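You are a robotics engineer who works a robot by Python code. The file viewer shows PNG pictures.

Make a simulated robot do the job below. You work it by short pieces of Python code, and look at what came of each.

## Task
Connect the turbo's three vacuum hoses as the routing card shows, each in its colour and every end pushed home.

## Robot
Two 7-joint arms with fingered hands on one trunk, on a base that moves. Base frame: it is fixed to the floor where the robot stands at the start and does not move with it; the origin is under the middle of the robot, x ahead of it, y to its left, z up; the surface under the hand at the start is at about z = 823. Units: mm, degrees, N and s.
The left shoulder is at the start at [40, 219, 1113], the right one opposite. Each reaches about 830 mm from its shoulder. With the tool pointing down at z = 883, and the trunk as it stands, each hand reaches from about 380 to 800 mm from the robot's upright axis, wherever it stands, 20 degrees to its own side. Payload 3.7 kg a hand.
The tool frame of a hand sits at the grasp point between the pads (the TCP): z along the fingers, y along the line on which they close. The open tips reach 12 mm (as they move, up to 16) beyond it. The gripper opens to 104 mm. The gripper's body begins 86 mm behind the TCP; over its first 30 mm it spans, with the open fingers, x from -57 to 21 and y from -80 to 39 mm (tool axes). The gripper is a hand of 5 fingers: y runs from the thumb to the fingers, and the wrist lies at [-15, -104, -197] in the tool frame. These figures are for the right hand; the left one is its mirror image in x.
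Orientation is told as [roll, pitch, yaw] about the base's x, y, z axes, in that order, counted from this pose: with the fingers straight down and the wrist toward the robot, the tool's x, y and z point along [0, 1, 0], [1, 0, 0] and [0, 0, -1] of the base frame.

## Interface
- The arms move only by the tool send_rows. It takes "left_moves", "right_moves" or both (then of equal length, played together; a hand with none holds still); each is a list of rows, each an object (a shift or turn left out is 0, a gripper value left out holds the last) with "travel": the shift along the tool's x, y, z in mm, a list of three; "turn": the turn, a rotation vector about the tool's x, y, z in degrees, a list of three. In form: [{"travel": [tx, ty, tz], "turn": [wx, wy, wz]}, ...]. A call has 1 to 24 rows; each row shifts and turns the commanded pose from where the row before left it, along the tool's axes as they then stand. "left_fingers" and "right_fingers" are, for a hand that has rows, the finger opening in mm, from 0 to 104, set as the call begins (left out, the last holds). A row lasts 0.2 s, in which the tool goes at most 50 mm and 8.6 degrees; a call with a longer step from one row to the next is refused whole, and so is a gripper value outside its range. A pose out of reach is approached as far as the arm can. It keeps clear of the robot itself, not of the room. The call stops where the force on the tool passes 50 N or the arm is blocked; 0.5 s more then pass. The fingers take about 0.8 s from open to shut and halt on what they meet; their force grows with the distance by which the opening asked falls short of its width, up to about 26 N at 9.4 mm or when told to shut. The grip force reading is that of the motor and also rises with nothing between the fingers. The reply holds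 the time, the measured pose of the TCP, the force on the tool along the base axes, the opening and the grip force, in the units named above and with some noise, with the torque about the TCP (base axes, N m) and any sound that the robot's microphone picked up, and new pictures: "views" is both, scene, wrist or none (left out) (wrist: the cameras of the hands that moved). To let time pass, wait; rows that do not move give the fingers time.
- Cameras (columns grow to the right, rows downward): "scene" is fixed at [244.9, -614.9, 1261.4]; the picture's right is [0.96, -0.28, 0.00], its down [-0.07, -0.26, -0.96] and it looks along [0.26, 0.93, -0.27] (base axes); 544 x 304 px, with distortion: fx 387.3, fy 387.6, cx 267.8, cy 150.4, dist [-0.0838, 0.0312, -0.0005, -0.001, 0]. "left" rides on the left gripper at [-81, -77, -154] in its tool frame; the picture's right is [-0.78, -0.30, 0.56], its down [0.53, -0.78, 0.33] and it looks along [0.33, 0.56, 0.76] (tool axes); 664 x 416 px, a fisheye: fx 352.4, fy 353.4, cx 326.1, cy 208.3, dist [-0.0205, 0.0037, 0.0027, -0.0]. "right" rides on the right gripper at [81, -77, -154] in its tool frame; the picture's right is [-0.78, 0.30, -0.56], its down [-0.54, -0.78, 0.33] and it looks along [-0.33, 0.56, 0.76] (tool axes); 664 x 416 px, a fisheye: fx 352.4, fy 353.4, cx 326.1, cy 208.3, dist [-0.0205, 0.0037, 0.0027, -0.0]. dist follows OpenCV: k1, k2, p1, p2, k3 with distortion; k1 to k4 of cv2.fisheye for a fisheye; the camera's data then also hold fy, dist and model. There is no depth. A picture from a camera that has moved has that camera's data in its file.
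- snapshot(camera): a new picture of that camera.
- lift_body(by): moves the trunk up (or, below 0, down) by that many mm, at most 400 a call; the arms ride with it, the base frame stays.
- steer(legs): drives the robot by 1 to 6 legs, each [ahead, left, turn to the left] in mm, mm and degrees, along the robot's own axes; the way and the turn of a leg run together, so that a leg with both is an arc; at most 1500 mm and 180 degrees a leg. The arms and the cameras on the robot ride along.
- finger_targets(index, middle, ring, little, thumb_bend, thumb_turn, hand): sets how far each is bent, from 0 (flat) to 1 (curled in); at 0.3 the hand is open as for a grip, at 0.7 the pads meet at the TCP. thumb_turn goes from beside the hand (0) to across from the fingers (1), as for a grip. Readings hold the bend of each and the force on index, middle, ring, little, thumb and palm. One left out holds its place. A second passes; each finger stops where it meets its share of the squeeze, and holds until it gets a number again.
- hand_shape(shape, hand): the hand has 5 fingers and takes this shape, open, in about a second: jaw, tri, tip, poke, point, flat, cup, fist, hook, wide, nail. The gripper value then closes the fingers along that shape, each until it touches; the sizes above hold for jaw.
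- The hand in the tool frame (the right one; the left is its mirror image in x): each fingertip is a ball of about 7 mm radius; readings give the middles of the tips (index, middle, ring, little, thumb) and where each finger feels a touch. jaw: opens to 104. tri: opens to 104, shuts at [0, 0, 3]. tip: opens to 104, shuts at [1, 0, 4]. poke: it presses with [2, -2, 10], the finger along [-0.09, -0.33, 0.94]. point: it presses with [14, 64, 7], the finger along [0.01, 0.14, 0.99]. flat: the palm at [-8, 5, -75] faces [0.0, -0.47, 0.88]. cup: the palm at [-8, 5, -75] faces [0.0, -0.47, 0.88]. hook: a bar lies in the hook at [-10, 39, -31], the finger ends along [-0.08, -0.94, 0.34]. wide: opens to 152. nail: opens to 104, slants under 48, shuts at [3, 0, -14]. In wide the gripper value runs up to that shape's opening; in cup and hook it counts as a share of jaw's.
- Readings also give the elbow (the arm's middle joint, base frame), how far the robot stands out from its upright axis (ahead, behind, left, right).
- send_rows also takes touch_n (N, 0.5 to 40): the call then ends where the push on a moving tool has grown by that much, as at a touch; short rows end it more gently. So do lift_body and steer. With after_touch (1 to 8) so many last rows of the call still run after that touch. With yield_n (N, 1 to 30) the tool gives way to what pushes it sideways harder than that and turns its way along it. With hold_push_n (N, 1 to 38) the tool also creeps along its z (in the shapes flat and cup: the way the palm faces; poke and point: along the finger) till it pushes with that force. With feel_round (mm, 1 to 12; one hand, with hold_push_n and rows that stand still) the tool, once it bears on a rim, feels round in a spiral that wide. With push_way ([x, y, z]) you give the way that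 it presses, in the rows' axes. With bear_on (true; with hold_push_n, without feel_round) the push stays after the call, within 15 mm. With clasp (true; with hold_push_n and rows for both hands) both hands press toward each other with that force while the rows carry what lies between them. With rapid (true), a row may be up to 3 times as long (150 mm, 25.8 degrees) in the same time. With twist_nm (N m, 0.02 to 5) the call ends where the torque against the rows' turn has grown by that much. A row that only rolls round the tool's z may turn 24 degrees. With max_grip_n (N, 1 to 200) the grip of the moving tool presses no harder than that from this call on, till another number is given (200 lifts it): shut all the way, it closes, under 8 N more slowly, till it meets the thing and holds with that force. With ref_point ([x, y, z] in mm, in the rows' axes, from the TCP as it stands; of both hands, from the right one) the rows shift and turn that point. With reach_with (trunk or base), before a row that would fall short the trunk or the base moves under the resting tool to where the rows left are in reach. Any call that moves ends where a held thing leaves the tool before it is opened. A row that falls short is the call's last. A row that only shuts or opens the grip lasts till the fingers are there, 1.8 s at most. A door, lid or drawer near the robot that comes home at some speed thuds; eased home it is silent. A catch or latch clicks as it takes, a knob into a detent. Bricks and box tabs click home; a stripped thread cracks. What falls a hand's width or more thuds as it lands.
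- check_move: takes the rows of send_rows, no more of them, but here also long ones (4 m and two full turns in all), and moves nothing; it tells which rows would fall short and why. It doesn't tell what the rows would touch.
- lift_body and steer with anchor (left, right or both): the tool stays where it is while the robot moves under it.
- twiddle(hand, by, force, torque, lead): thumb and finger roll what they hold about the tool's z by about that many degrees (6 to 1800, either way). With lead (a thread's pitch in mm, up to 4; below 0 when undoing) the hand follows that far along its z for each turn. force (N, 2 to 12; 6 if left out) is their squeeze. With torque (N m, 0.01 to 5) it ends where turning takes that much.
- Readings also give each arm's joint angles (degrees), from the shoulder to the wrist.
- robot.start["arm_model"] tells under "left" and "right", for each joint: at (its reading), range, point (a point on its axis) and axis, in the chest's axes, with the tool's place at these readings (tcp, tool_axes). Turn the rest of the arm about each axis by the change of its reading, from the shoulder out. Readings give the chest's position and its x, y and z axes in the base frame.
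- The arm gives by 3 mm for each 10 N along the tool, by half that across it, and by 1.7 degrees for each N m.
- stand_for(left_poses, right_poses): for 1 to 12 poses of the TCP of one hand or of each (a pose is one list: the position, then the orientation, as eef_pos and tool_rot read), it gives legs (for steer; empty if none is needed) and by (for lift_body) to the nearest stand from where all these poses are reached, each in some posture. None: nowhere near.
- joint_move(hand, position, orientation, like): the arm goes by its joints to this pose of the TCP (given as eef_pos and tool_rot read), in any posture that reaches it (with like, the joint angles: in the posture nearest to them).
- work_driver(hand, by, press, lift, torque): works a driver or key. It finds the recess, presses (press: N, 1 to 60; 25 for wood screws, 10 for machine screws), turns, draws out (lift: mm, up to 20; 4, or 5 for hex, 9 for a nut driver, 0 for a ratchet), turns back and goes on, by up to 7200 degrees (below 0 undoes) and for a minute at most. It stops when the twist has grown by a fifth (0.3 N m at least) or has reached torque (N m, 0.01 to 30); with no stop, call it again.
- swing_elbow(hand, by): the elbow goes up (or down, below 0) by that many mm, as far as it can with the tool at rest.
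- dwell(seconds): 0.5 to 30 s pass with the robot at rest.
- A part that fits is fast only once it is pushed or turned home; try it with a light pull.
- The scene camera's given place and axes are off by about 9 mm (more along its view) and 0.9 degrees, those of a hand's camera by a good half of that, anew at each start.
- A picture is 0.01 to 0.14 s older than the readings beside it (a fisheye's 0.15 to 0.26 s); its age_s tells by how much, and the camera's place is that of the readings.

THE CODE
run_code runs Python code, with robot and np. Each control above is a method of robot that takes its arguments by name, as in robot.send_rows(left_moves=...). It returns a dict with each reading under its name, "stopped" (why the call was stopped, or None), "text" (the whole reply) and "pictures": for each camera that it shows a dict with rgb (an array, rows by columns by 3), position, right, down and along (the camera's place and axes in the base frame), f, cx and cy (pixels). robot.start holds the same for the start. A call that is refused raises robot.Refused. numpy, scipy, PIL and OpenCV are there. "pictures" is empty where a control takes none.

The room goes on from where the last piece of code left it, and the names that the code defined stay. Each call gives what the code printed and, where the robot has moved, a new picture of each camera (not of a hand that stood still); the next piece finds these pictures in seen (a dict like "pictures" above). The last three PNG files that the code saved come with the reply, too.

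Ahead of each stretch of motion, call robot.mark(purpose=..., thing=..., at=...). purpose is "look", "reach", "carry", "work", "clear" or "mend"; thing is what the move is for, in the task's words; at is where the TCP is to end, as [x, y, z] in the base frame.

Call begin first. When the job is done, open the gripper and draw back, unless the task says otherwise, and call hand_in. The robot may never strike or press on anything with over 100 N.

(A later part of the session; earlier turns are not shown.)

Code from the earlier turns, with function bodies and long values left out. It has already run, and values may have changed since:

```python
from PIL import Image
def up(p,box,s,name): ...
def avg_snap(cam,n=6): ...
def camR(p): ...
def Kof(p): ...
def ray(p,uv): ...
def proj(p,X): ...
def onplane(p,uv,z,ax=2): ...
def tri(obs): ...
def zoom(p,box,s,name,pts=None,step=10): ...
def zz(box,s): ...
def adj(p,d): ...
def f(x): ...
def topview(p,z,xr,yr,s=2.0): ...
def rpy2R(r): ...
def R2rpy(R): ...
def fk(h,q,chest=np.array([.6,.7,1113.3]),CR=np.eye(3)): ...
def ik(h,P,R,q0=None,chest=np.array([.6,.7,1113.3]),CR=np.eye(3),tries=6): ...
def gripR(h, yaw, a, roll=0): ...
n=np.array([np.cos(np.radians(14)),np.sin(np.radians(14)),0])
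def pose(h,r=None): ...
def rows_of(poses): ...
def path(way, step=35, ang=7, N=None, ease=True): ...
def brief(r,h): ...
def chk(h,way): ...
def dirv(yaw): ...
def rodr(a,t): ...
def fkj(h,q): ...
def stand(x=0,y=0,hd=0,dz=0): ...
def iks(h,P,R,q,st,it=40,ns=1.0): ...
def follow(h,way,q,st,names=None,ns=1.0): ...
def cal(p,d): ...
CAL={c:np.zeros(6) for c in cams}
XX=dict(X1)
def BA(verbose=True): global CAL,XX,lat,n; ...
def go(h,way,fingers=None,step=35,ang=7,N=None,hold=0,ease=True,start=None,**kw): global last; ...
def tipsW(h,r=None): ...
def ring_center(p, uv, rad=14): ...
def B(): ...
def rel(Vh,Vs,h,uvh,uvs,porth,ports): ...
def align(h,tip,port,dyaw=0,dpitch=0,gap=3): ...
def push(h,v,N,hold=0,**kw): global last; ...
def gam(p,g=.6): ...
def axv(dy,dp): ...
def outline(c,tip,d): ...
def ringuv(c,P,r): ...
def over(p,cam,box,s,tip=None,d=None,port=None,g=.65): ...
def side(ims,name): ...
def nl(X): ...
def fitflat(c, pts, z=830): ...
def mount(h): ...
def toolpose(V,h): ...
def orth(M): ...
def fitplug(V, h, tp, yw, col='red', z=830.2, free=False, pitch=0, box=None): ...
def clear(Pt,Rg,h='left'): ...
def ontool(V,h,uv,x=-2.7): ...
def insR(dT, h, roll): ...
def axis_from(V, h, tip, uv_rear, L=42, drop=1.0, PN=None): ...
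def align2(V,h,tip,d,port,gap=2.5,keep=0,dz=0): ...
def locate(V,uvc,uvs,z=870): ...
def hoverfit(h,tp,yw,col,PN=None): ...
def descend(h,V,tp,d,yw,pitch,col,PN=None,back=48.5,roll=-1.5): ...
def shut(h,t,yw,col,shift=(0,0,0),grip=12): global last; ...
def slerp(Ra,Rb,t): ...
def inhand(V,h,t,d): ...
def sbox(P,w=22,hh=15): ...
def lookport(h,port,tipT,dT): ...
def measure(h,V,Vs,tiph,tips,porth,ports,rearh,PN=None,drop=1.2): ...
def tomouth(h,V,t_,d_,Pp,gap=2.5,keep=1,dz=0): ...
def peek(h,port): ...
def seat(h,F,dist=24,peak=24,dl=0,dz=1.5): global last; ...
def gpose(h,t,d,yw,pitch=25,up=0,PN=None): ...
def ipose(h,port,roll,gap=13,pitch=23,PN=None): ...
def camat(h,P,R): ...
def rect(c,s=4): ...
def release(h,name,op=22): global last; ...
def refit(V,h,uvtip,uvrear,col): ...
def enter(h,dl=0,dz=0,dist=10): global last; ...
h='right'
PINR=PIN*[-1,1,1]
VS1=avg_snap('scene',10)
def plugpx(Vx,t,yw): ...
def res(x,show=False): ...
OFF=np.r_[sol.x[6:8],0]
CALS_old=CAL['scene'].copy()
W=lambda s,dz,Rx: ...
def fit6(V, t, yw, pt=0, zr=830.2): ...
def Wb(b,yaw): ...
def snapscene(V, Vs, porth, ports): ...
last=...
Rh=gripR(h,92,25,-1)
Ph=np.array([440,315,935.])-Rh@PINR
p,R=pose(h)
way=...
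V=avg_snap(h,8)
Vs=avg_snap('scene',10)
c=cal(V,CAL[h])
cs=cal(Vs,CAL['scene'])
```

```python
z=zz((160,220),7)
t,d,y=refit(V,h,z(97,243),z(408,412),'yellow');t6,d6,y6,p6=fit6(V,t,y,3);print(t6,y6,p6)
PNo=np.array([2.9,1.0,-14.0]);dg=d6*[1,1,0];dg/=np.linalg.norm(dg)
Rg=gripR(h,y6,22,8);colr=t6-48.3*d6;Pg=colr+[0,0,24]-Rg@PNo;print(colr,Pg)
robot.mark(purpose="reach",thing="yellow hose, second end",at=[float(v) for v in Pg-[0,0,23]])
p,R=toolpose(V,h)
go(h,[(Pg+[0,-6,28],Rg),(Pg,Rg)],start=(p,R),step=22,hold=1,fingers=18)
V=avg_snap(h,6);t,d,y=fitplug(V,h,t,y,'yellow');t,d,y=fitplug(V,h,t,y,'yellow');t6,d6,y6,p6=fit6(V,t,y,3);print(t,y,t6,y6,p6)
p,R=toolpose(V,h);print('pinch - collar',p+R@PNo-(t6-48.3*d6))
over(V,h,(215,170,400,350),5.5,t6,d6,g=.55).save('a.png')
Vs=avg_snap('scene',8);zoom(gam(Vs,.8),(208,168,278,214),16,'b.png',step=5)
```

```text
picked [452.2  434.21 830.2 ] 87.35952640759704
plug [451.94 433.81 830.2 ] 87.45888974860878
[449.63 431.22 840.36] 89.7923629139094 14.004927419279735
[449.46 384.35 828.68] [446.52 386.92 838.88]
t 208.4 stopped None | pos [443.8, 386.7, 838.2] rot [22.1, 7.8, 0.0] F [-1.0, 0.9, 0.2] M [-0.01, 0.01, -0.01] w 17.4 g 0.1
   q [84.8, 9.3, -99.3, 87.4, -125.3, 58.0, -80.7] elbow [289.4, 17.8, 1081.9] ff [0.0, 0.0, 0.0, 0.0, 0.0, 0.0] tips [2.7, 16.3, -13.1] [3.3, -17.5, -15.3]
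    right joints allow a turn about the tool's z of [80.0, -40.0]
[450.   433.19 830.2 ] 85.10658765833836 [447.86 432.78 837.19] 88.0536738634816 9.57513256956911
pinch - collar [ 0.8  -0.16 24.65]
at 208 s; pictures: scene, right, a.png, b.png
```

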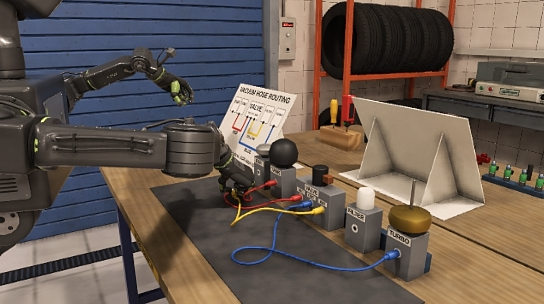

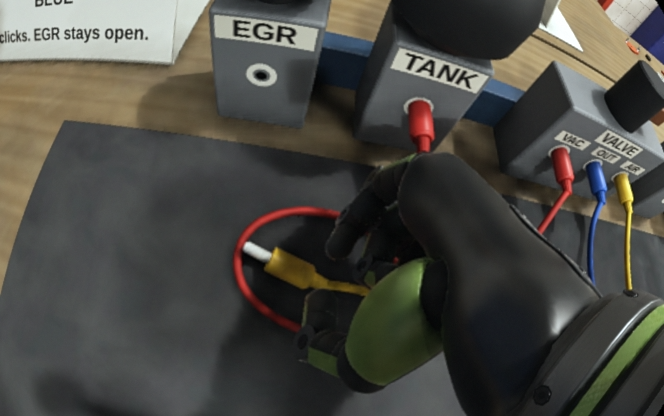

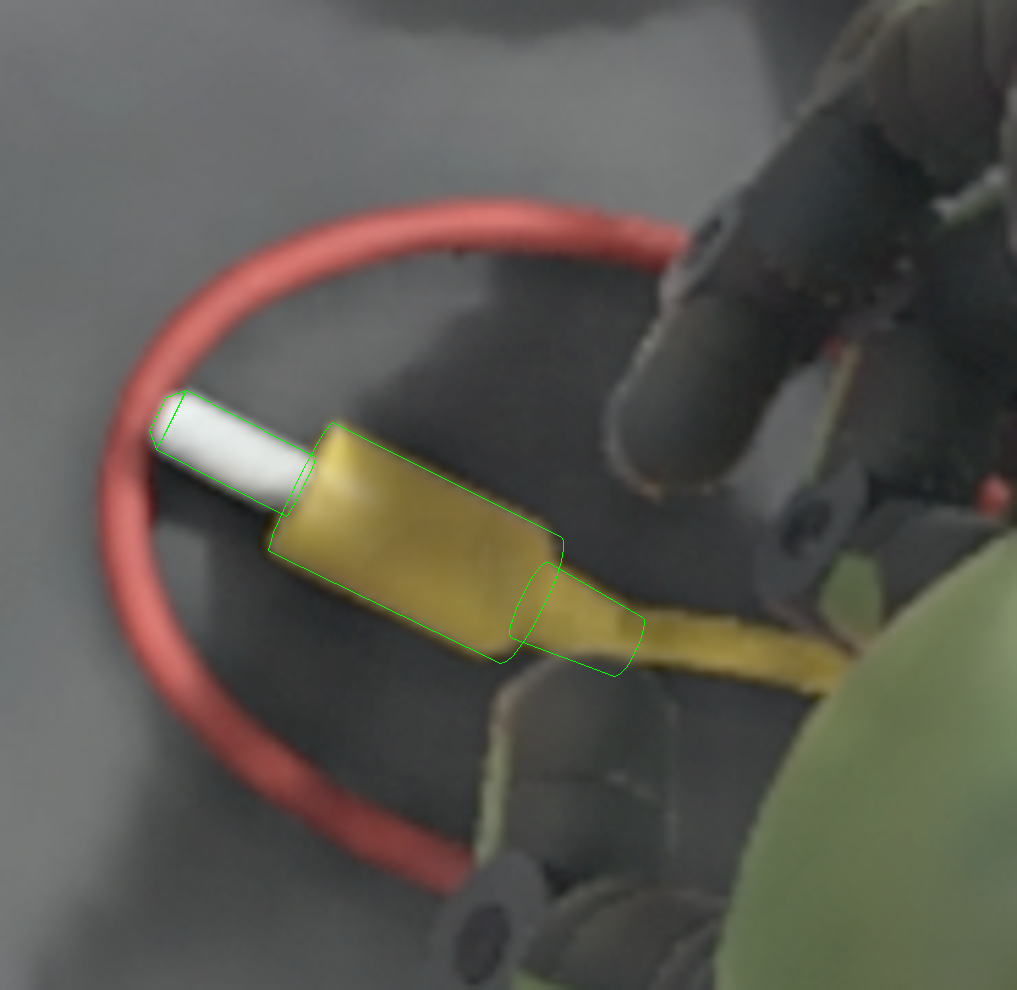

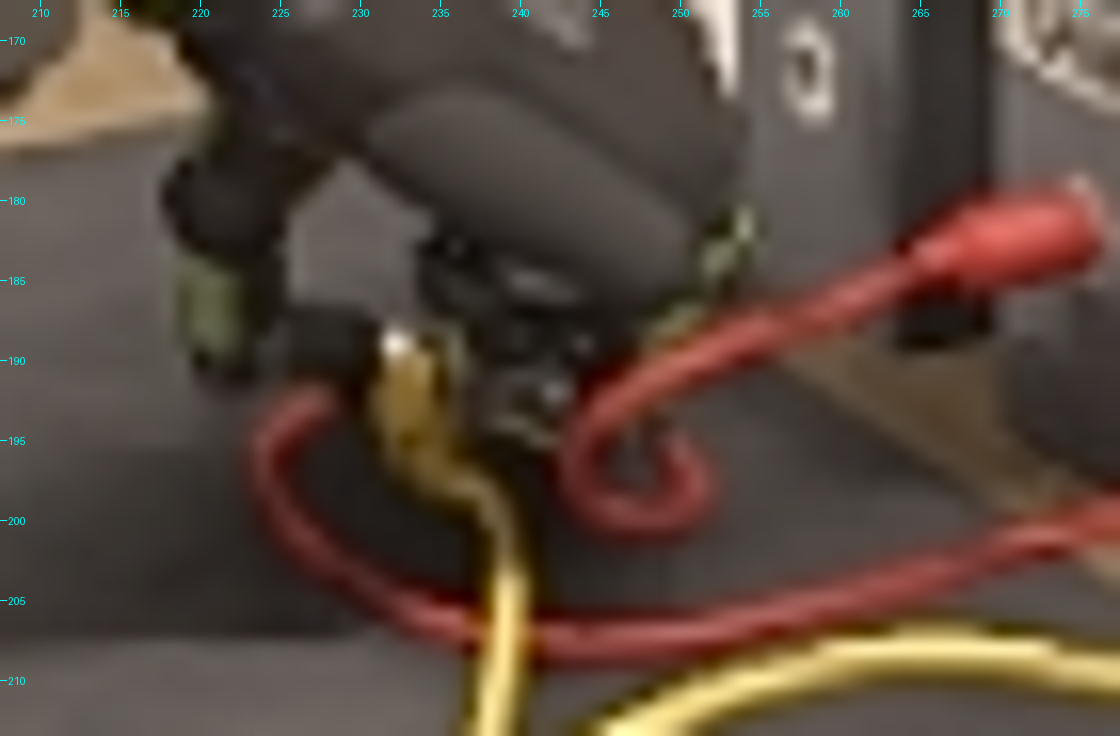

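```python
cs=cal(Vs,CAL['scene'])
for yy in (325,340,355,370,385): print(yy,onplane(cs,(241,195.6),yy,ax=1),onplane(cs,(221.5,191.6),yy,ax=1),onplane(cs,(228,191),yy,ax=1))
print(np.array(last['right_fingertips'])@R.T+p, proj(cs,np.array(last['right_fingertips'])@R.T+p))
X,rs=tri([(cal(V,CAL[h]),np.array(zz((215,170),5.5)(160,412))),(cs,np.array([232.1,189.2]))]);print('tip',X,rs)
X,rs=tri([(cal(V,CAL[h]),np.array(zz((215,170),5.5)(630,645))),(cs,np.array([234.6,196.6]))]);print('collar end',X,rs)
```

```text
325 [454.13 325.   857.27] [401.54 325.   874.71] [419.03 325.   874.49]
340 [457.35 340.   850.9 ] [403.93 340.   868.62] [421.69 340.   868.4 ]
355 [460.58 355.   844.54] [406.32 355.   862.53] [424.36 355.   862.31]
370 [463.8  370.   838.18] [408.72 370.   856.44] [427.03 370.   856.22]
385 [467.02 385.   831.82] [411.11 385.   850.36] [429.7  385.   850.12]
[[462.09 385.15 850.85]
 [445.67 361.65 881.02]
 [443.04 343.12 881.85]
 [441.29 330.85 884.7 ]
 [428.9  384.91 857.62]] [[239.17 189.57]
 [234.96 183.03]
 [235.39 185.17]
 [235.66 185.82]
 [227.65 188.57]]
tip [449.74 432.99 834.79] [array([ 0.8, -1.6]), array([-0.3,  0.1])]
collar end [446.34 380.35 832.64] [array([ 0.8, -1.7]), array([-0.4,  0.1])]
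at 208 s; pictures: none, as the robot has not moved
```

```python
colr=np.array([446.6,385.0,830.5]);Rg=gripR(h,87,22,8);Pt=colr-Rg@PNo
go(h,[(Pt+[0,0,9],Rg),(Pt+[0,0,-3.5],Rg)],start=(p,R),step=3,touch_n=4)
V=avg_snap(h,6);t,d,y=fitplug(V,h,t,y,'yellow');t,d,y=fitplug(V,h,t,y,'yellow');t6,d6,y6,p6=fit6(V,t,y,3);print(t,y,t6,y6,p6)
p,R=toolpose(V,h);print('collar - pinch (tool)',R.T@(t6-48.3*d6-(p+R@PNo)),'tips',np.array(last['right_fingertips'])[[0,4]]@R.T+p)
over(V,h,(215,170,400,350),5.5,t6,d6,g=.55).save('a.png')
Vs=avg_snap('scene',8);zoom(gam(Vs,.6),(208,168,278,214),16,'b.png',step=5)
```

```text
t 210.9 stopped stopped in row 10 (right hand): the force on the tool changed by as much as was asked; the commanded pose now lies on the row's line, as far along as the tool got | pos [444.9, 389.2, 819.7] rot [21.7, 8.0, -2.5] F [1.8, 0.8, 1.1] M [-0.04, -0.02, 0.03] w 17.8 g 0.1
   q [82.9, 8.0, -100.4, 86.0, -128.2, 58.6, -77.1] elbow [288.7, 23.0, 1071.7] ff [1.6, 0.0, 0.0, 0.1, 0.0, 0.1] tips [3.0, 15.4, -14.0] [3.3, -17.5, -15.3]
    right_touch [[-2.6, 18.6, -8.4], None, None, None, None]
    right joints allow a turn about the tool's z of [80.0, -50.0]
    stopped in row 10 (right hand) the force on the tool changed by as much as was asked; the commanded pose now lies on the row's line, as far along as the tool got
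[453.97 433.1  830.2 ] 81.94080046038779 [450.77 432.79 839.28] 86.36868792555529 12.482074012056625
collar - pinch (tool) [-2.87 -0.23  5.03] tips [[463.09 385.89 832.56]
 [430.7  387.24 838.35]]
at 211 s; pictures: scene, right, a.png, b.png
```

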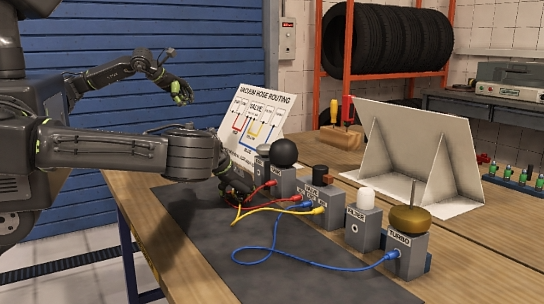

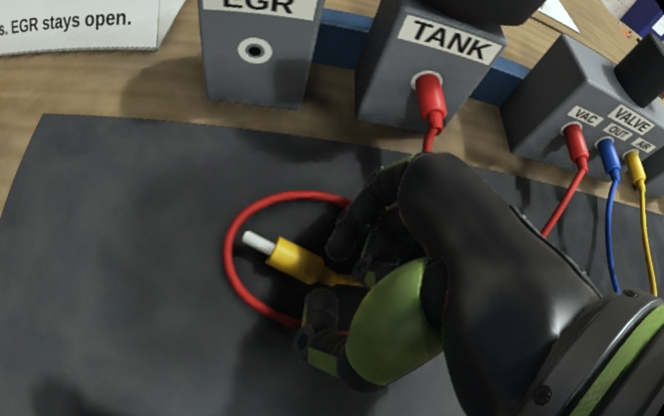

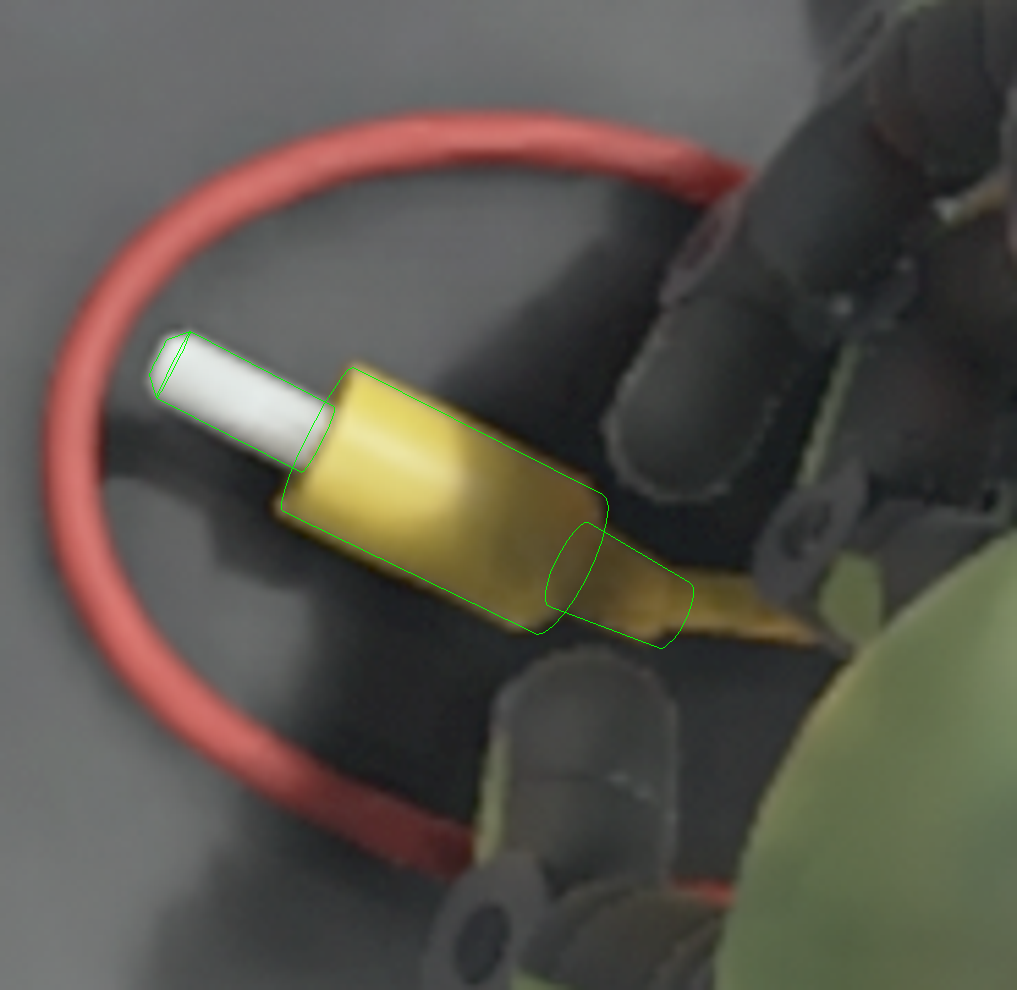

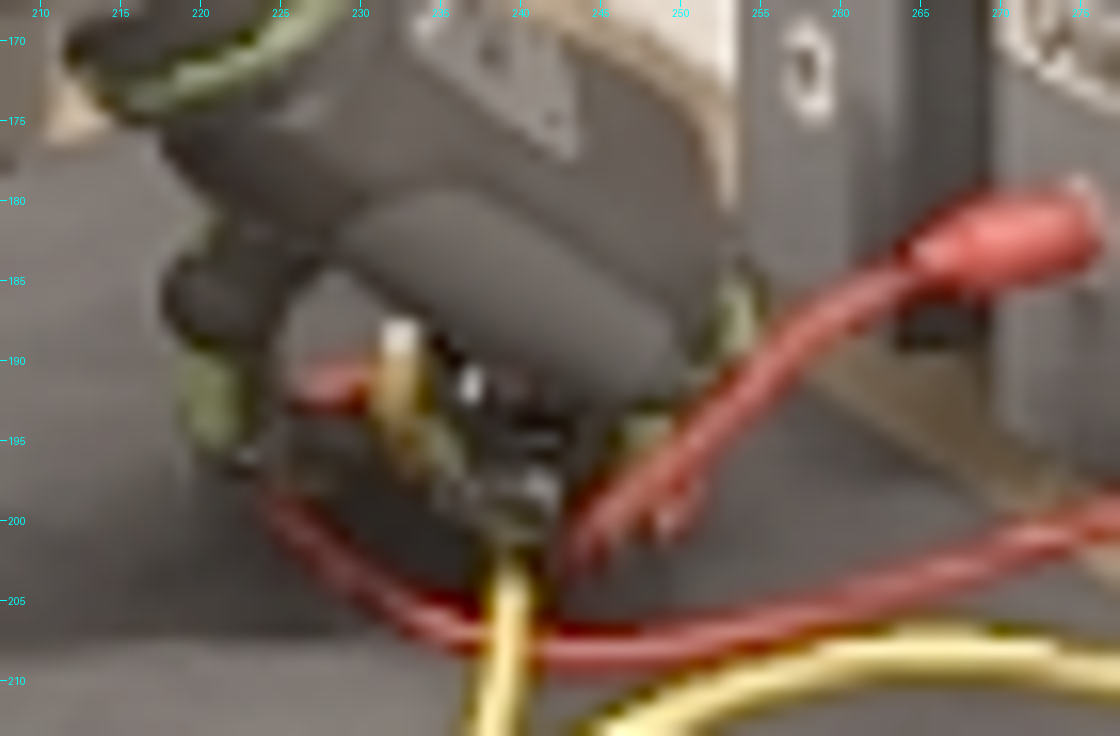

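```python
V,tp,d,yw=shut(h,t,y,'yellow',shift=(-1.3,.5,-.3))
t6,d6,y6,p6=fit6(V,tp,yw,10,zr=831.5);print(t6,y6,p6);p,R=toolpose(V,h)
print('collar (tool)',R.T@(t6-48*d6-p));print(last['right_fingertips'])
over(V,h,(215,170,400,350),5.5,t6,d6,g=.55).save('b.png')
Vs=avg_snap('scene',8);zoom(gam(Vs,.6),(208,168,278,214),16,'c.png',step=5)
```

```text
t 212.7 stopped None | pos [445.7, 386.5, 818.0] rot [21.7, 8.0, -2.5] F [0.6, 0.1, 3.1] M [-0.03, -0.02, 0.07] w 1.8 g 9.5
   q [82.8, 8.3, -100.4, 86.1, -128.3, 58.3, -77.2] elbow [291.2, 22.7, 1074.4] ff [9.1, 0.0, 0.0, 0.0, 6.7, 0.1] tips [3.8, 5.7, -13.0] [3.0, -11.6, -15.5]
    left_mean force [-0.02, 0.08, -0.1]
    right_mean force [1.0, 0.48, 1.69]
    right_touch [[2.9, 2.4, -9.8], None, None, None, [5.1, -6.7, -9.4]]
    right joints allow a turn about the tool's z of [80.0, -50.0]
yaw 81.09851137153487
[447.99 430.78 845.59] 86.1196183613757 19.599348649132956
collar (tool) [ 2.56 -2.08 -9.75]
[[3.8, 5.7, -13.0], [-9.7, -2.2, -52.6], [-25.1, -7.5, -60.2], [-35.5, -7.7, -66.8], [3.0, -11.6, -15.5]]
at 213 s; pictures: scene, right, b.png, c.png
```

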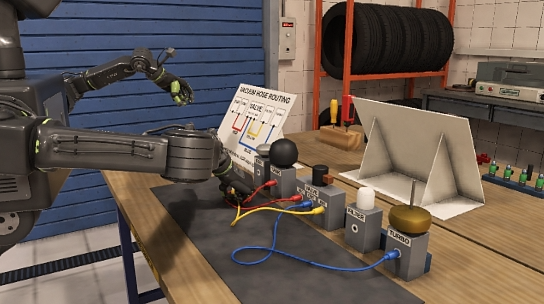

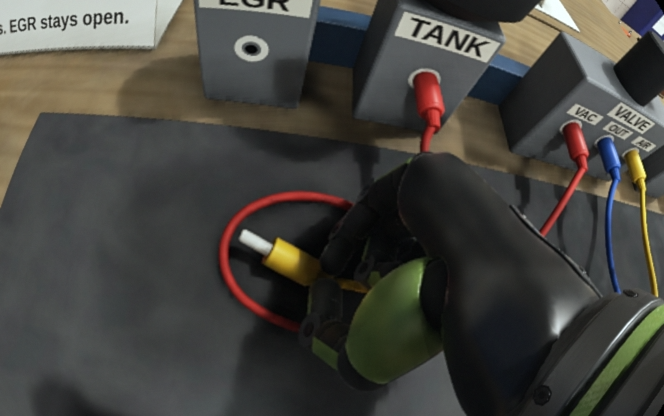

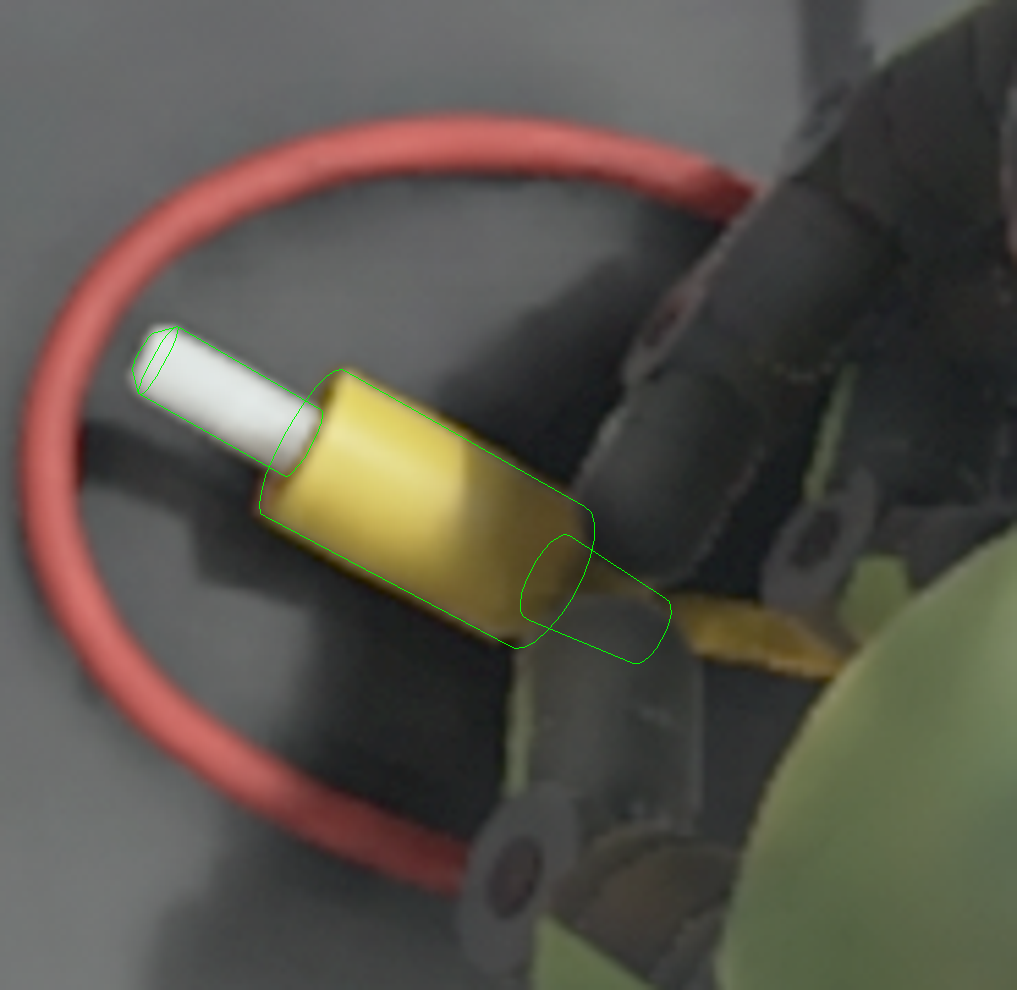

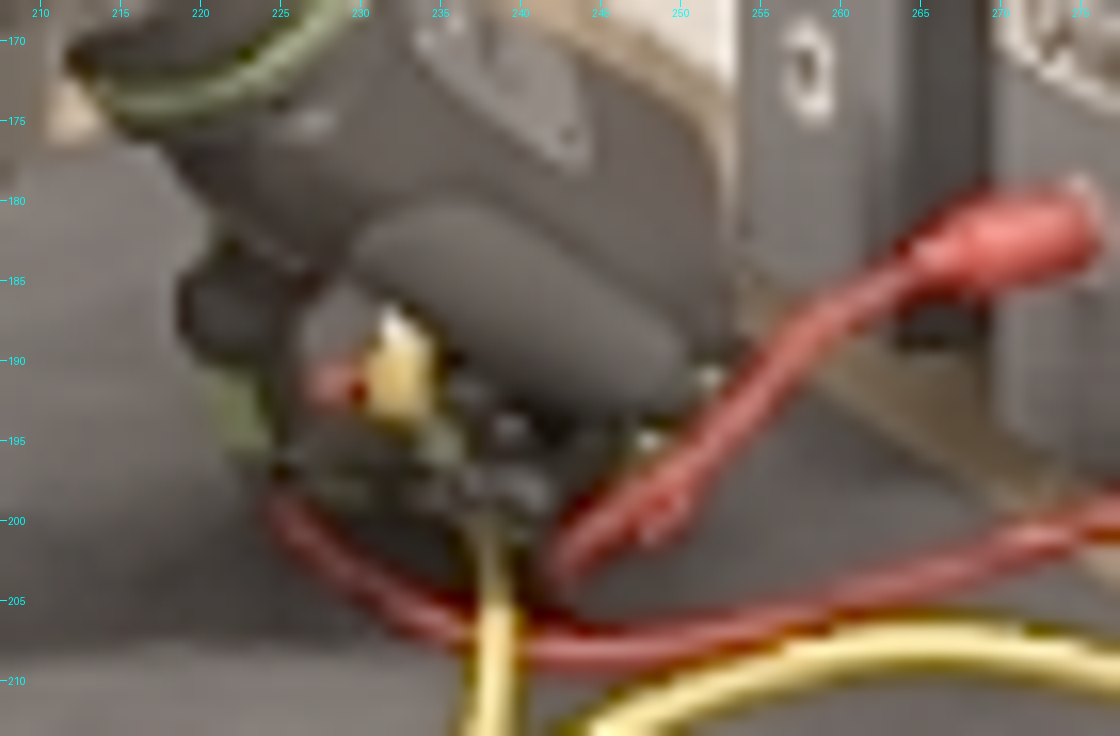

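```python
c=cal(V,CAL[h]);cs=cal(Vs,CAL['scene']);z=zz((215,170),5.5)
X,rs=tri([(c,np.array(z(143,357))),(cs,np.array([232.1,187.6]))]);print('tip',X,rs)
ft=np.array(last['right_fingertips'])@R.T+p;print(ft)
print('touch',[p+R@np.array(x) for x in (last['right_touch'][0],last['right_touch'][4])])
print('red under thumb',onplane(c,z(470,875),827.5),onplane(c,z(250,770),827.5),'red index side',onplane(c,z(740,195),827.5),onplane(c,z(480,145),827.5))
print('yellow hose',onplane(c,z(700,625),829),onplane(c,z(830,655),830))
for a_,r_ in ((22,-10),(12,-20),(12,-10),(5,-15)):
    print(a_,r_);chk(h,[(p+[0,0,50],R),ipose(h,'FILTER',r_,pitch=a_,PN=PINR,gap=40),ipose(h,'FILTER',r_,pitch=a_,PN=PINR,gap=-26)])
```

```text
tip [449.85 431.41 840.52] [array([ 0.6, -1.4]), array([-0.2,  0.1])]
[[453.09 385.23 831.88]
 [448.26 358.3  864.51]
 [442.38 341.45 866.61]
 [441.91 329.36 868.93]
 [436.16 384.38 836.23]]
touch [array([449.39, 385.75, 829.05]), array([440.55, 388.37, 830.71])]
red under thumb [417.67 389.34 827.5 ] [420.13 410.86 827.5 ] red index side [490.34 384.21 827.5 ] [485.67 410.63 827.5 ]
yellow hose [446.29 376.23 829.  ] [447.21 363.75 830.  ]
22 -10
every row is in reach
right fingertips at the last pose, as now bent (base frame): [[620.0, 32.0, 868.0], [590.0, 40.0, 898.0], [572.0, 40.0, 898.0], [560.0, 38.0, 899.0], [614.0, 49.0, 866.0]]
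12 -20
every row is in reach
right fingertips at the last pose, as now bent (base frame): [[620.0, 33.0, 869.0], [594.0, 48.0, 900.0], [577.0, 49.0, 902.0], [564.0, 48.0, 905.0], [615.0, 49.0, 865.0]]
12 -10
every row is in reach
right fingertips at the last pose, as now bent (base frame): [[620.0, 32.0, 868.0], [596.0, 42.0, 902.0], [578.0, 43.0, 905.0], [566.0, 41.0, 908.0], [615.0, 49.0, 866.0]]
5 -15
every row is in reach
right fingertips at the last pose, as now bent (base frame): [[620.0, 32.0, 868.0], [599.0, 47.0, 903.0], [582.0, 48.0, 908.0], [570.0, 48.0, 912.0], [615.0, 49.0, 866.0]]
at 213 s; pictures: scene
```

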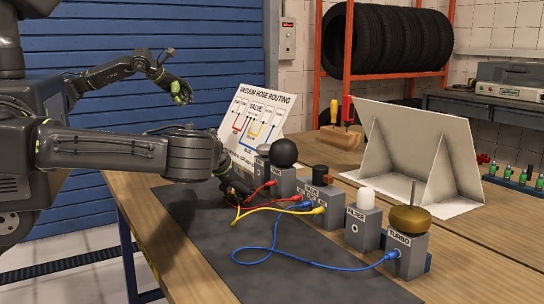

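```python
tipT=R.T@(np.array([449.4,431.3,841.8])-p);colT=np.array([3.2,-2.2,-10.0]);dT=(tipT-colT)/np.linalg.norm(tipT-colT);print(tipT,dT)
Ri=insR(dT,h,-14);Pi=XX['FILTER']-38*n-Ri@tipT
robot.mark(purpose="carry",thing="yellow hose, second end to FILTER",at=[float(v) for v in Pi])
go(h,[(p+[-2,0,12],R),(p+[-6,-4,40],slerp(R,Ri,.04))],start=(p,R),step=10)
V=avg_snap(h,5);over(V,h,(215,170,400,350),5.5,g=.55).save('a.png')
```

```text
[49.75 -1.49 -4.52] [0.99 0.02 0.12]
t 214.2 stopped None | pos [439.3, 382.5, 856.5] rot [21.1, 7.8, -6.1] F [0.6, -0.1, -0.4] M [0.0, -0.02, 0.0] w 0.2 g 6.7
   q [86.7, 9.0, -98.3, 90.4, -125.8, 64.7, -73.6] elbow [291.3, 17.7, 1096.9] ff [7.3, 0.1, 0.0, 0.1, 6.8, 0.0] tips [3.8, 5.7, -13.0] [1.4, -11.1, -15.2]
    right_touch [[2.5, 1.4, -9.0], None, None, None, [3.3, -6.5, -9.4]]
    right joints allow a turn about the tool's z of [90.0, -50.0]
at 214 s; pictures: scene, right, a.png
```

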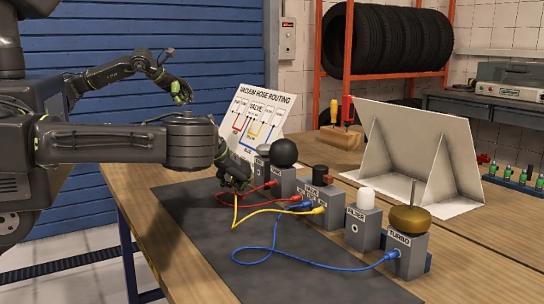

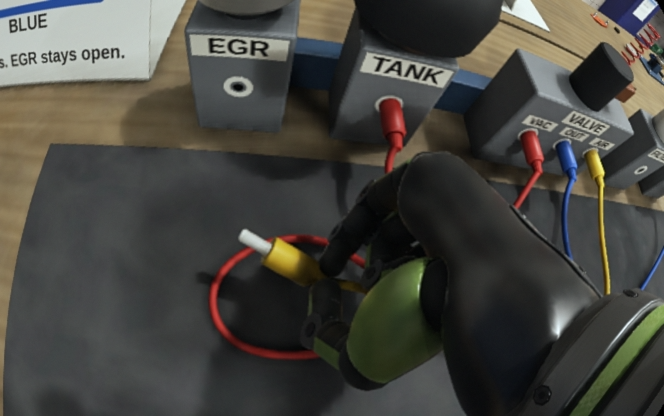

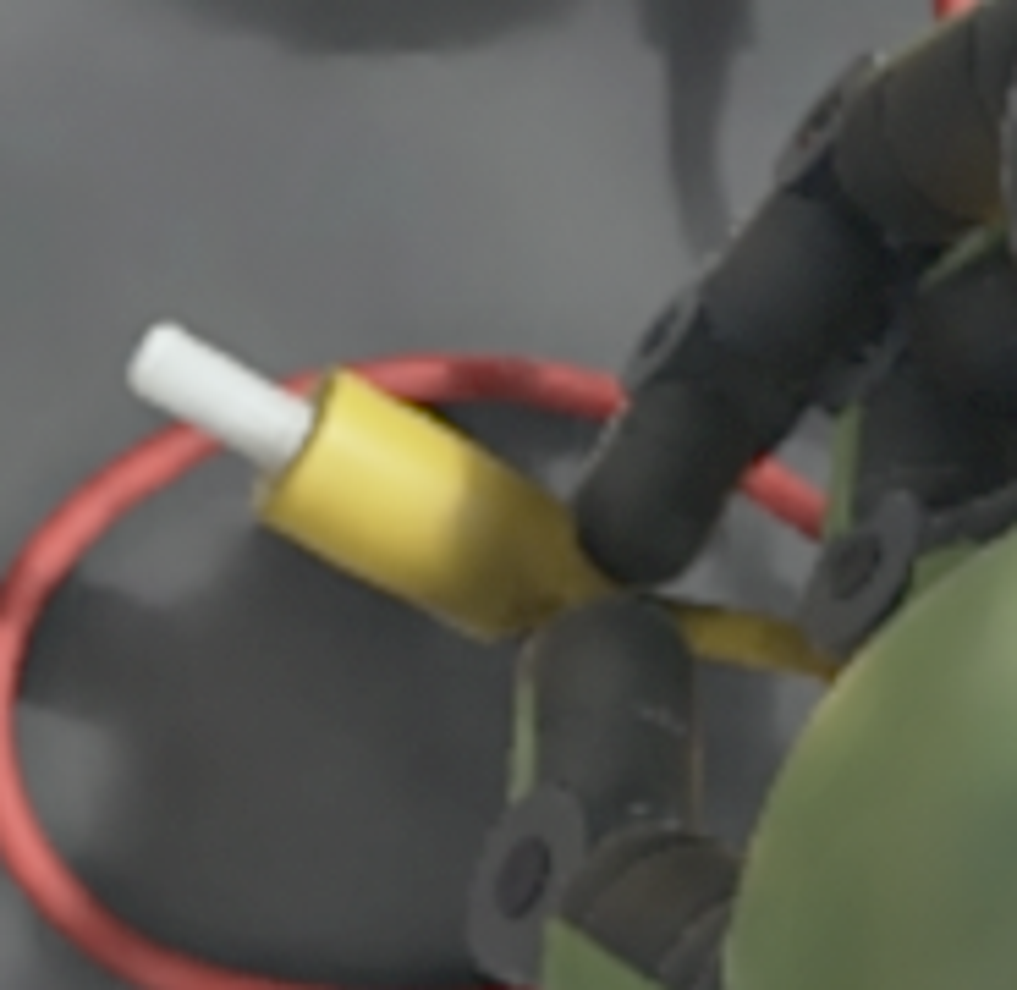

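```python
p,R=toolpose(V,h);Ri=insR(dT,h,-14);Pi=XX['FILTER']-np.array([2,-.5,0])-36*n-Ri@tipT;print(Pi)
way=[(np.array([445,300,895.]),slerp(R,Ri,.25)),(np.array([475,170,905.]),slerp(R,Ri,.65)),(np.array([515,55,888.]),slerp(R,Ri,.97)),(Pi,Ri)]
r_=chk(h,way);print(len(path([(p,R)]+way,26,6)))
if 'every row is in reach' in r_['text']:
    go(h,way,start=(p,R),step=26,ang=6,hold=2)
    V=avg_snap(h,6);Vs=avg_snap('scene',12);p,R=toolpose(V,h);t=p+R@tipT
    u=proj(cal(V,CAL[h]),XX['FILTER']).round().astype(int);print(u)
    bh=(int(u[0])-30,int(u[1])-40,int(u[0])+190,int(u[1])+110);bs=(318,212,368,248)
    zoom(gam(V),bh,6,'a.png',pts=proj(cal(V,CAL[h]),[XX['FILTER'],t,t-42*R@dT]));zoom(gam(Vs,.8),bs,24,'b.png',step=2,pts=proj(cal(Vs,CAL['scene']),[t]));a=zz(bh,6);b=zz(bs,24)
```

```text
[561.07  22.55 860.72]
every row is in reach
right fingertips at the last pose, as now bent (base frame): [[563.0, 21.0, 877.0], [541.0, 34.0, 917.0], [524.0, 33.0, 921.0], [511.0, 31.0, 924.0], [557.0, 37.0, 874.0]]
19
t 218.6 stopped None | pos [561.8, 23.1, 859.0] rot [6.4, -14.1, -74.4] F [-0.3, -0.4, 1.0] M [0.0, 0.0, 0.01] w 0.2 g 5.3
   q [90.6, 19.0, -110.3, 67.4, -126.9, 96.7, -52.1] elbow [279.8, -36.7, 1111.6] ff [6.1, 0.0, 0.1, 0.1, 7.0, 0.0] tips [3.5, 4.7, -12.6] [2.0, -11.0, -14.0]
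    left_mean force [-0.1, -0.52, -0.14]
    right_mean force [-0.2, 0.14, -0.26]
    right_touch [[3.4, 1.0, -8.4], None, None, None, [2.0, -6.3, -9.4]]
    right joints allow a turn about the tool's z of [40.0, -100.0]
[180 191]
at 219 s; pictures: scene, right, a.png, b.png
```

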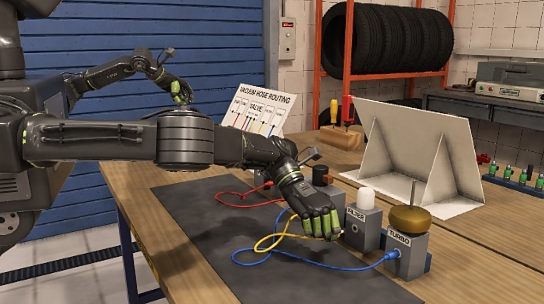

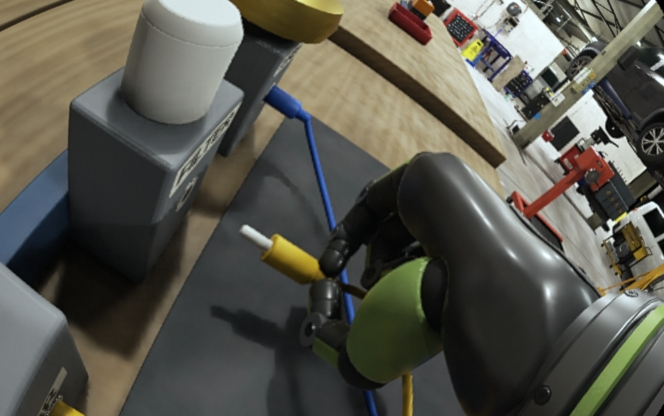

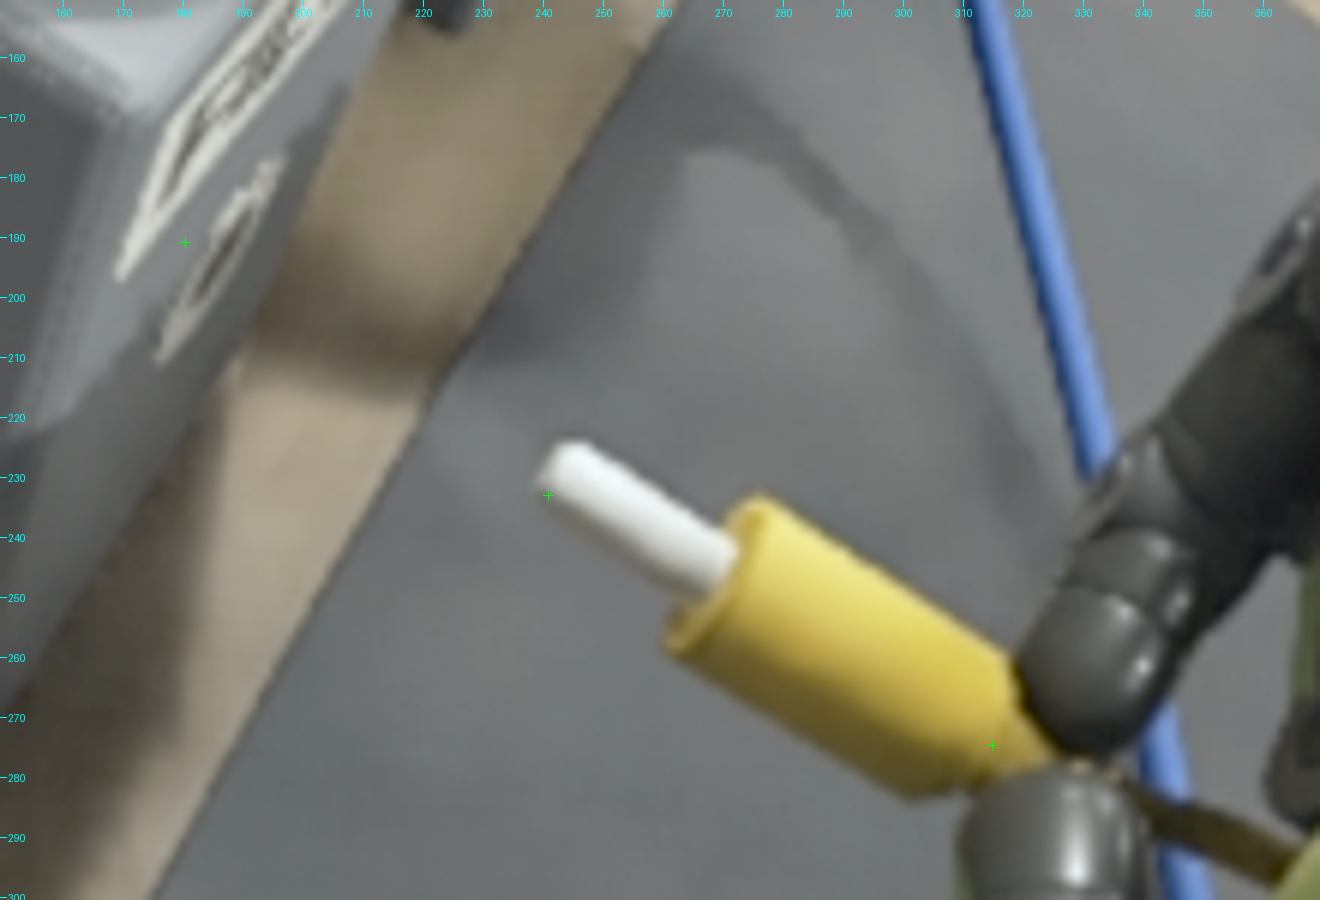

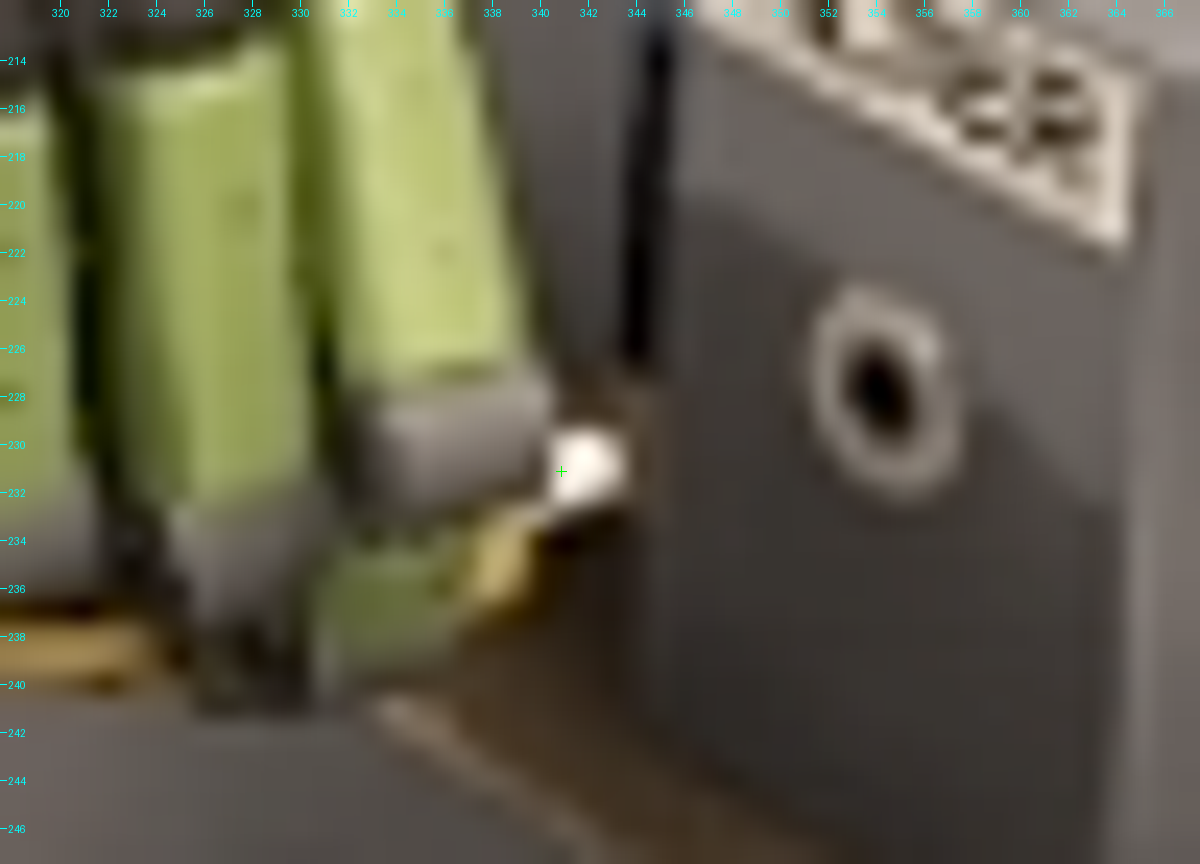

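```python
snapscene(V,Vs,a(220,258),b(883,393))
PN3=np.array([2.8,-2.6,-8.0])
Pp,(t_,)=rel(V,Vs,h,[a(558,464)],[b(608,462)],a(220,258),b(883,393));d_=axis_from(V,h,t_,a(975,738),PN=PN3,drop=0)
p,R=toolpose(V,h);print('tipT',R.T@(t_-p),'collar',R.T@(t_-48*d_-p), 'Pp-XX',B()@(Pp-XX['FILTER']))
side([over(V,h,bh,5,t_,d_,Pp),over(Vs,'scene',bs,18,t_,d_,Pp,g=.8)],'a.png')
```

```text
scene shift [-1.86  0.64 -0.77]
port [641.35  45.94 870.2 ] [array([ 0., -0.]), array([-0., -0.])]
  pt [610.14  39.07 871.5 ] rel [-31.95   0.93   1.3 ] [array([-0. , -0.1]), array([-0.,  0.])]
len 41.7 yaw -1.4 pitch 3.6
tipT [50.32  1.12 -4.94] collar [ 2.5  -1.84 -7.83] Pp-XX [-3.1  -0.52  0.02]
at 219 s; pictures: a.png
```

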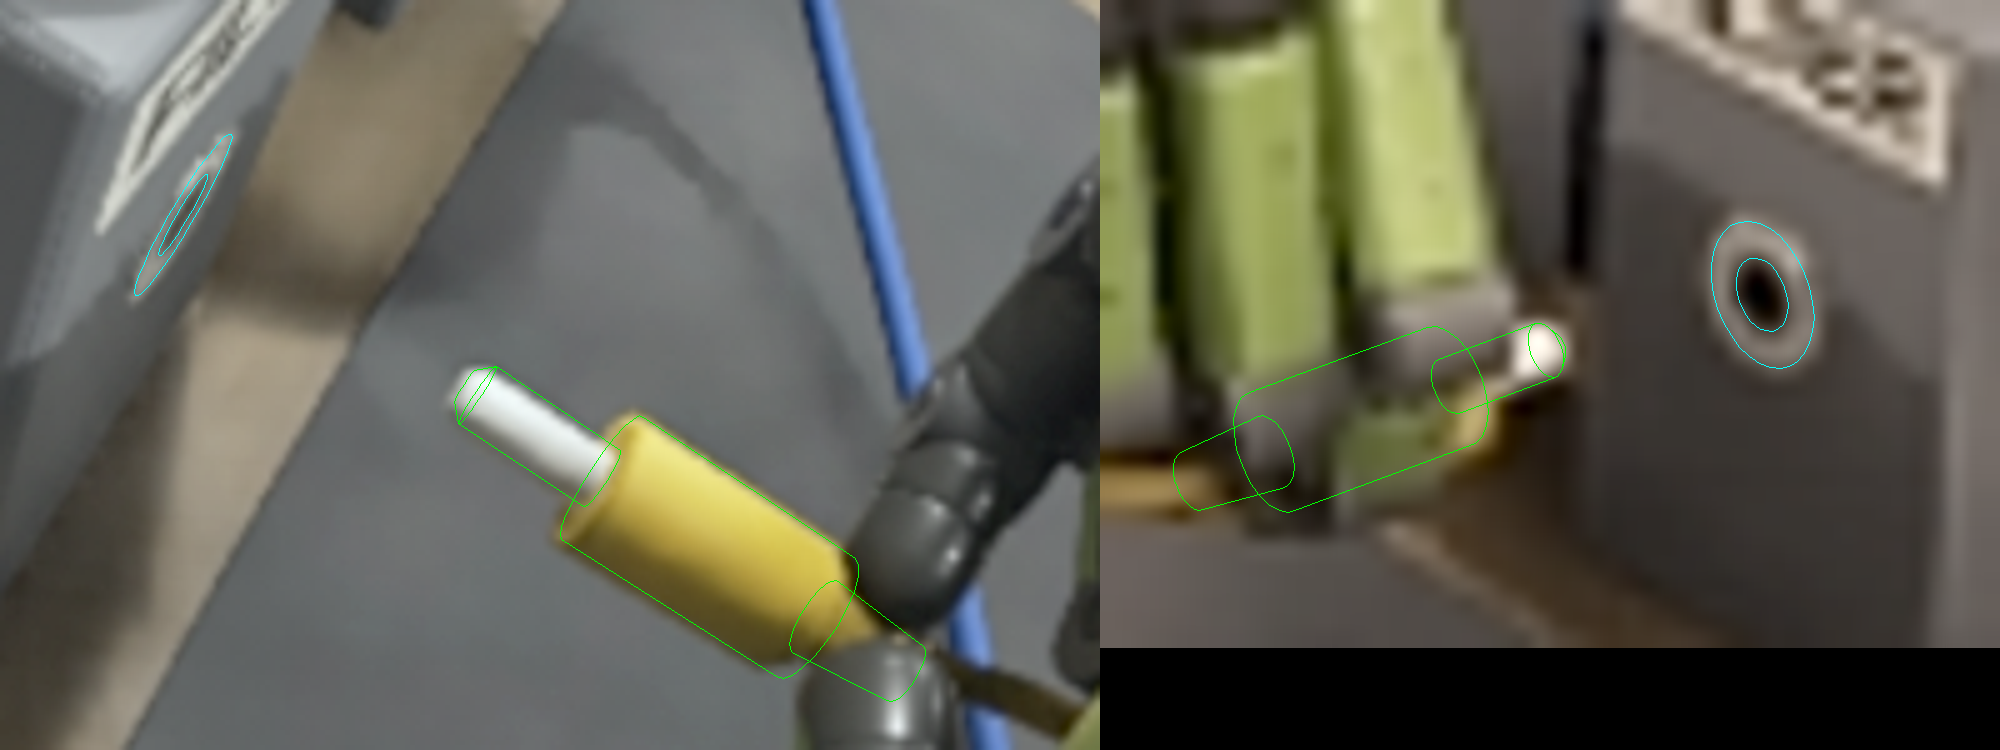

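```python
d_=axv(-.7,4.8);t_=t_+.4*n
robot.mark(purpose="work",thing="yellow hose, second end into FILTER",at=[float(v) for v in pose(h)[0]+47*n])
p,R=toolpose(V,h);tipT=R.T@(t_-p);dT=R.T@d_
st,tg=align2(V,h,t_,d_,Pp,3.5,keep=1.2,dz=-.3);go(h,[tg],start=st,N=5,hold=1)
V=avg_snap(h,6);Vs=avg_snap('scene',12);p,R=toolpose(V,h);t=p+R@tipT;print('by camera place',B()@(t-Pp))
bh=(200,185,350,305);bs=(342,217,366,239)
zoom(gam(V),bh,8,'a.png',pts=proj(cal(V,CAL[h]),[Pp,t]));zoom(gam(Vs,.8),bs,40,'b.png',step=2,pts=proj(cal(Vs,CAL['scene']),[Pp,Pp-10*n,Pp-20*n]));a=zz(bh,8);b=zz(bs,40)
```

```text
t 220.0 stopped None | pos [590.0, 29.9, 859.4] rot [3.0, -14.0, -73.3] F [0.0, 0.1, -0.4] M [-0.02, -0.02, 0.02] w 0.2 g 5.4
   q [89.3, 12.0, -110.2, 52.3, -125.3, 93.8, -61.5] elbow [288.1, 1.9, 1104.7] ff [6.0, 0.0, 0.0, 0.0, 7.0, 0.0] tips [3.5, 4.7, -12.6] [2.0, -11.0, -14.0]
    right_touch [[4.1, 1.1, -7.9], None, None, None, [1.7, -5.9, -9.1]]
    right joints allow a turn about the tool's z of [20.0, -100.0]
by camera place [-3.44  0.26 -1.16]
at 220 s; pictures: scene, right, a.png, b.png
```

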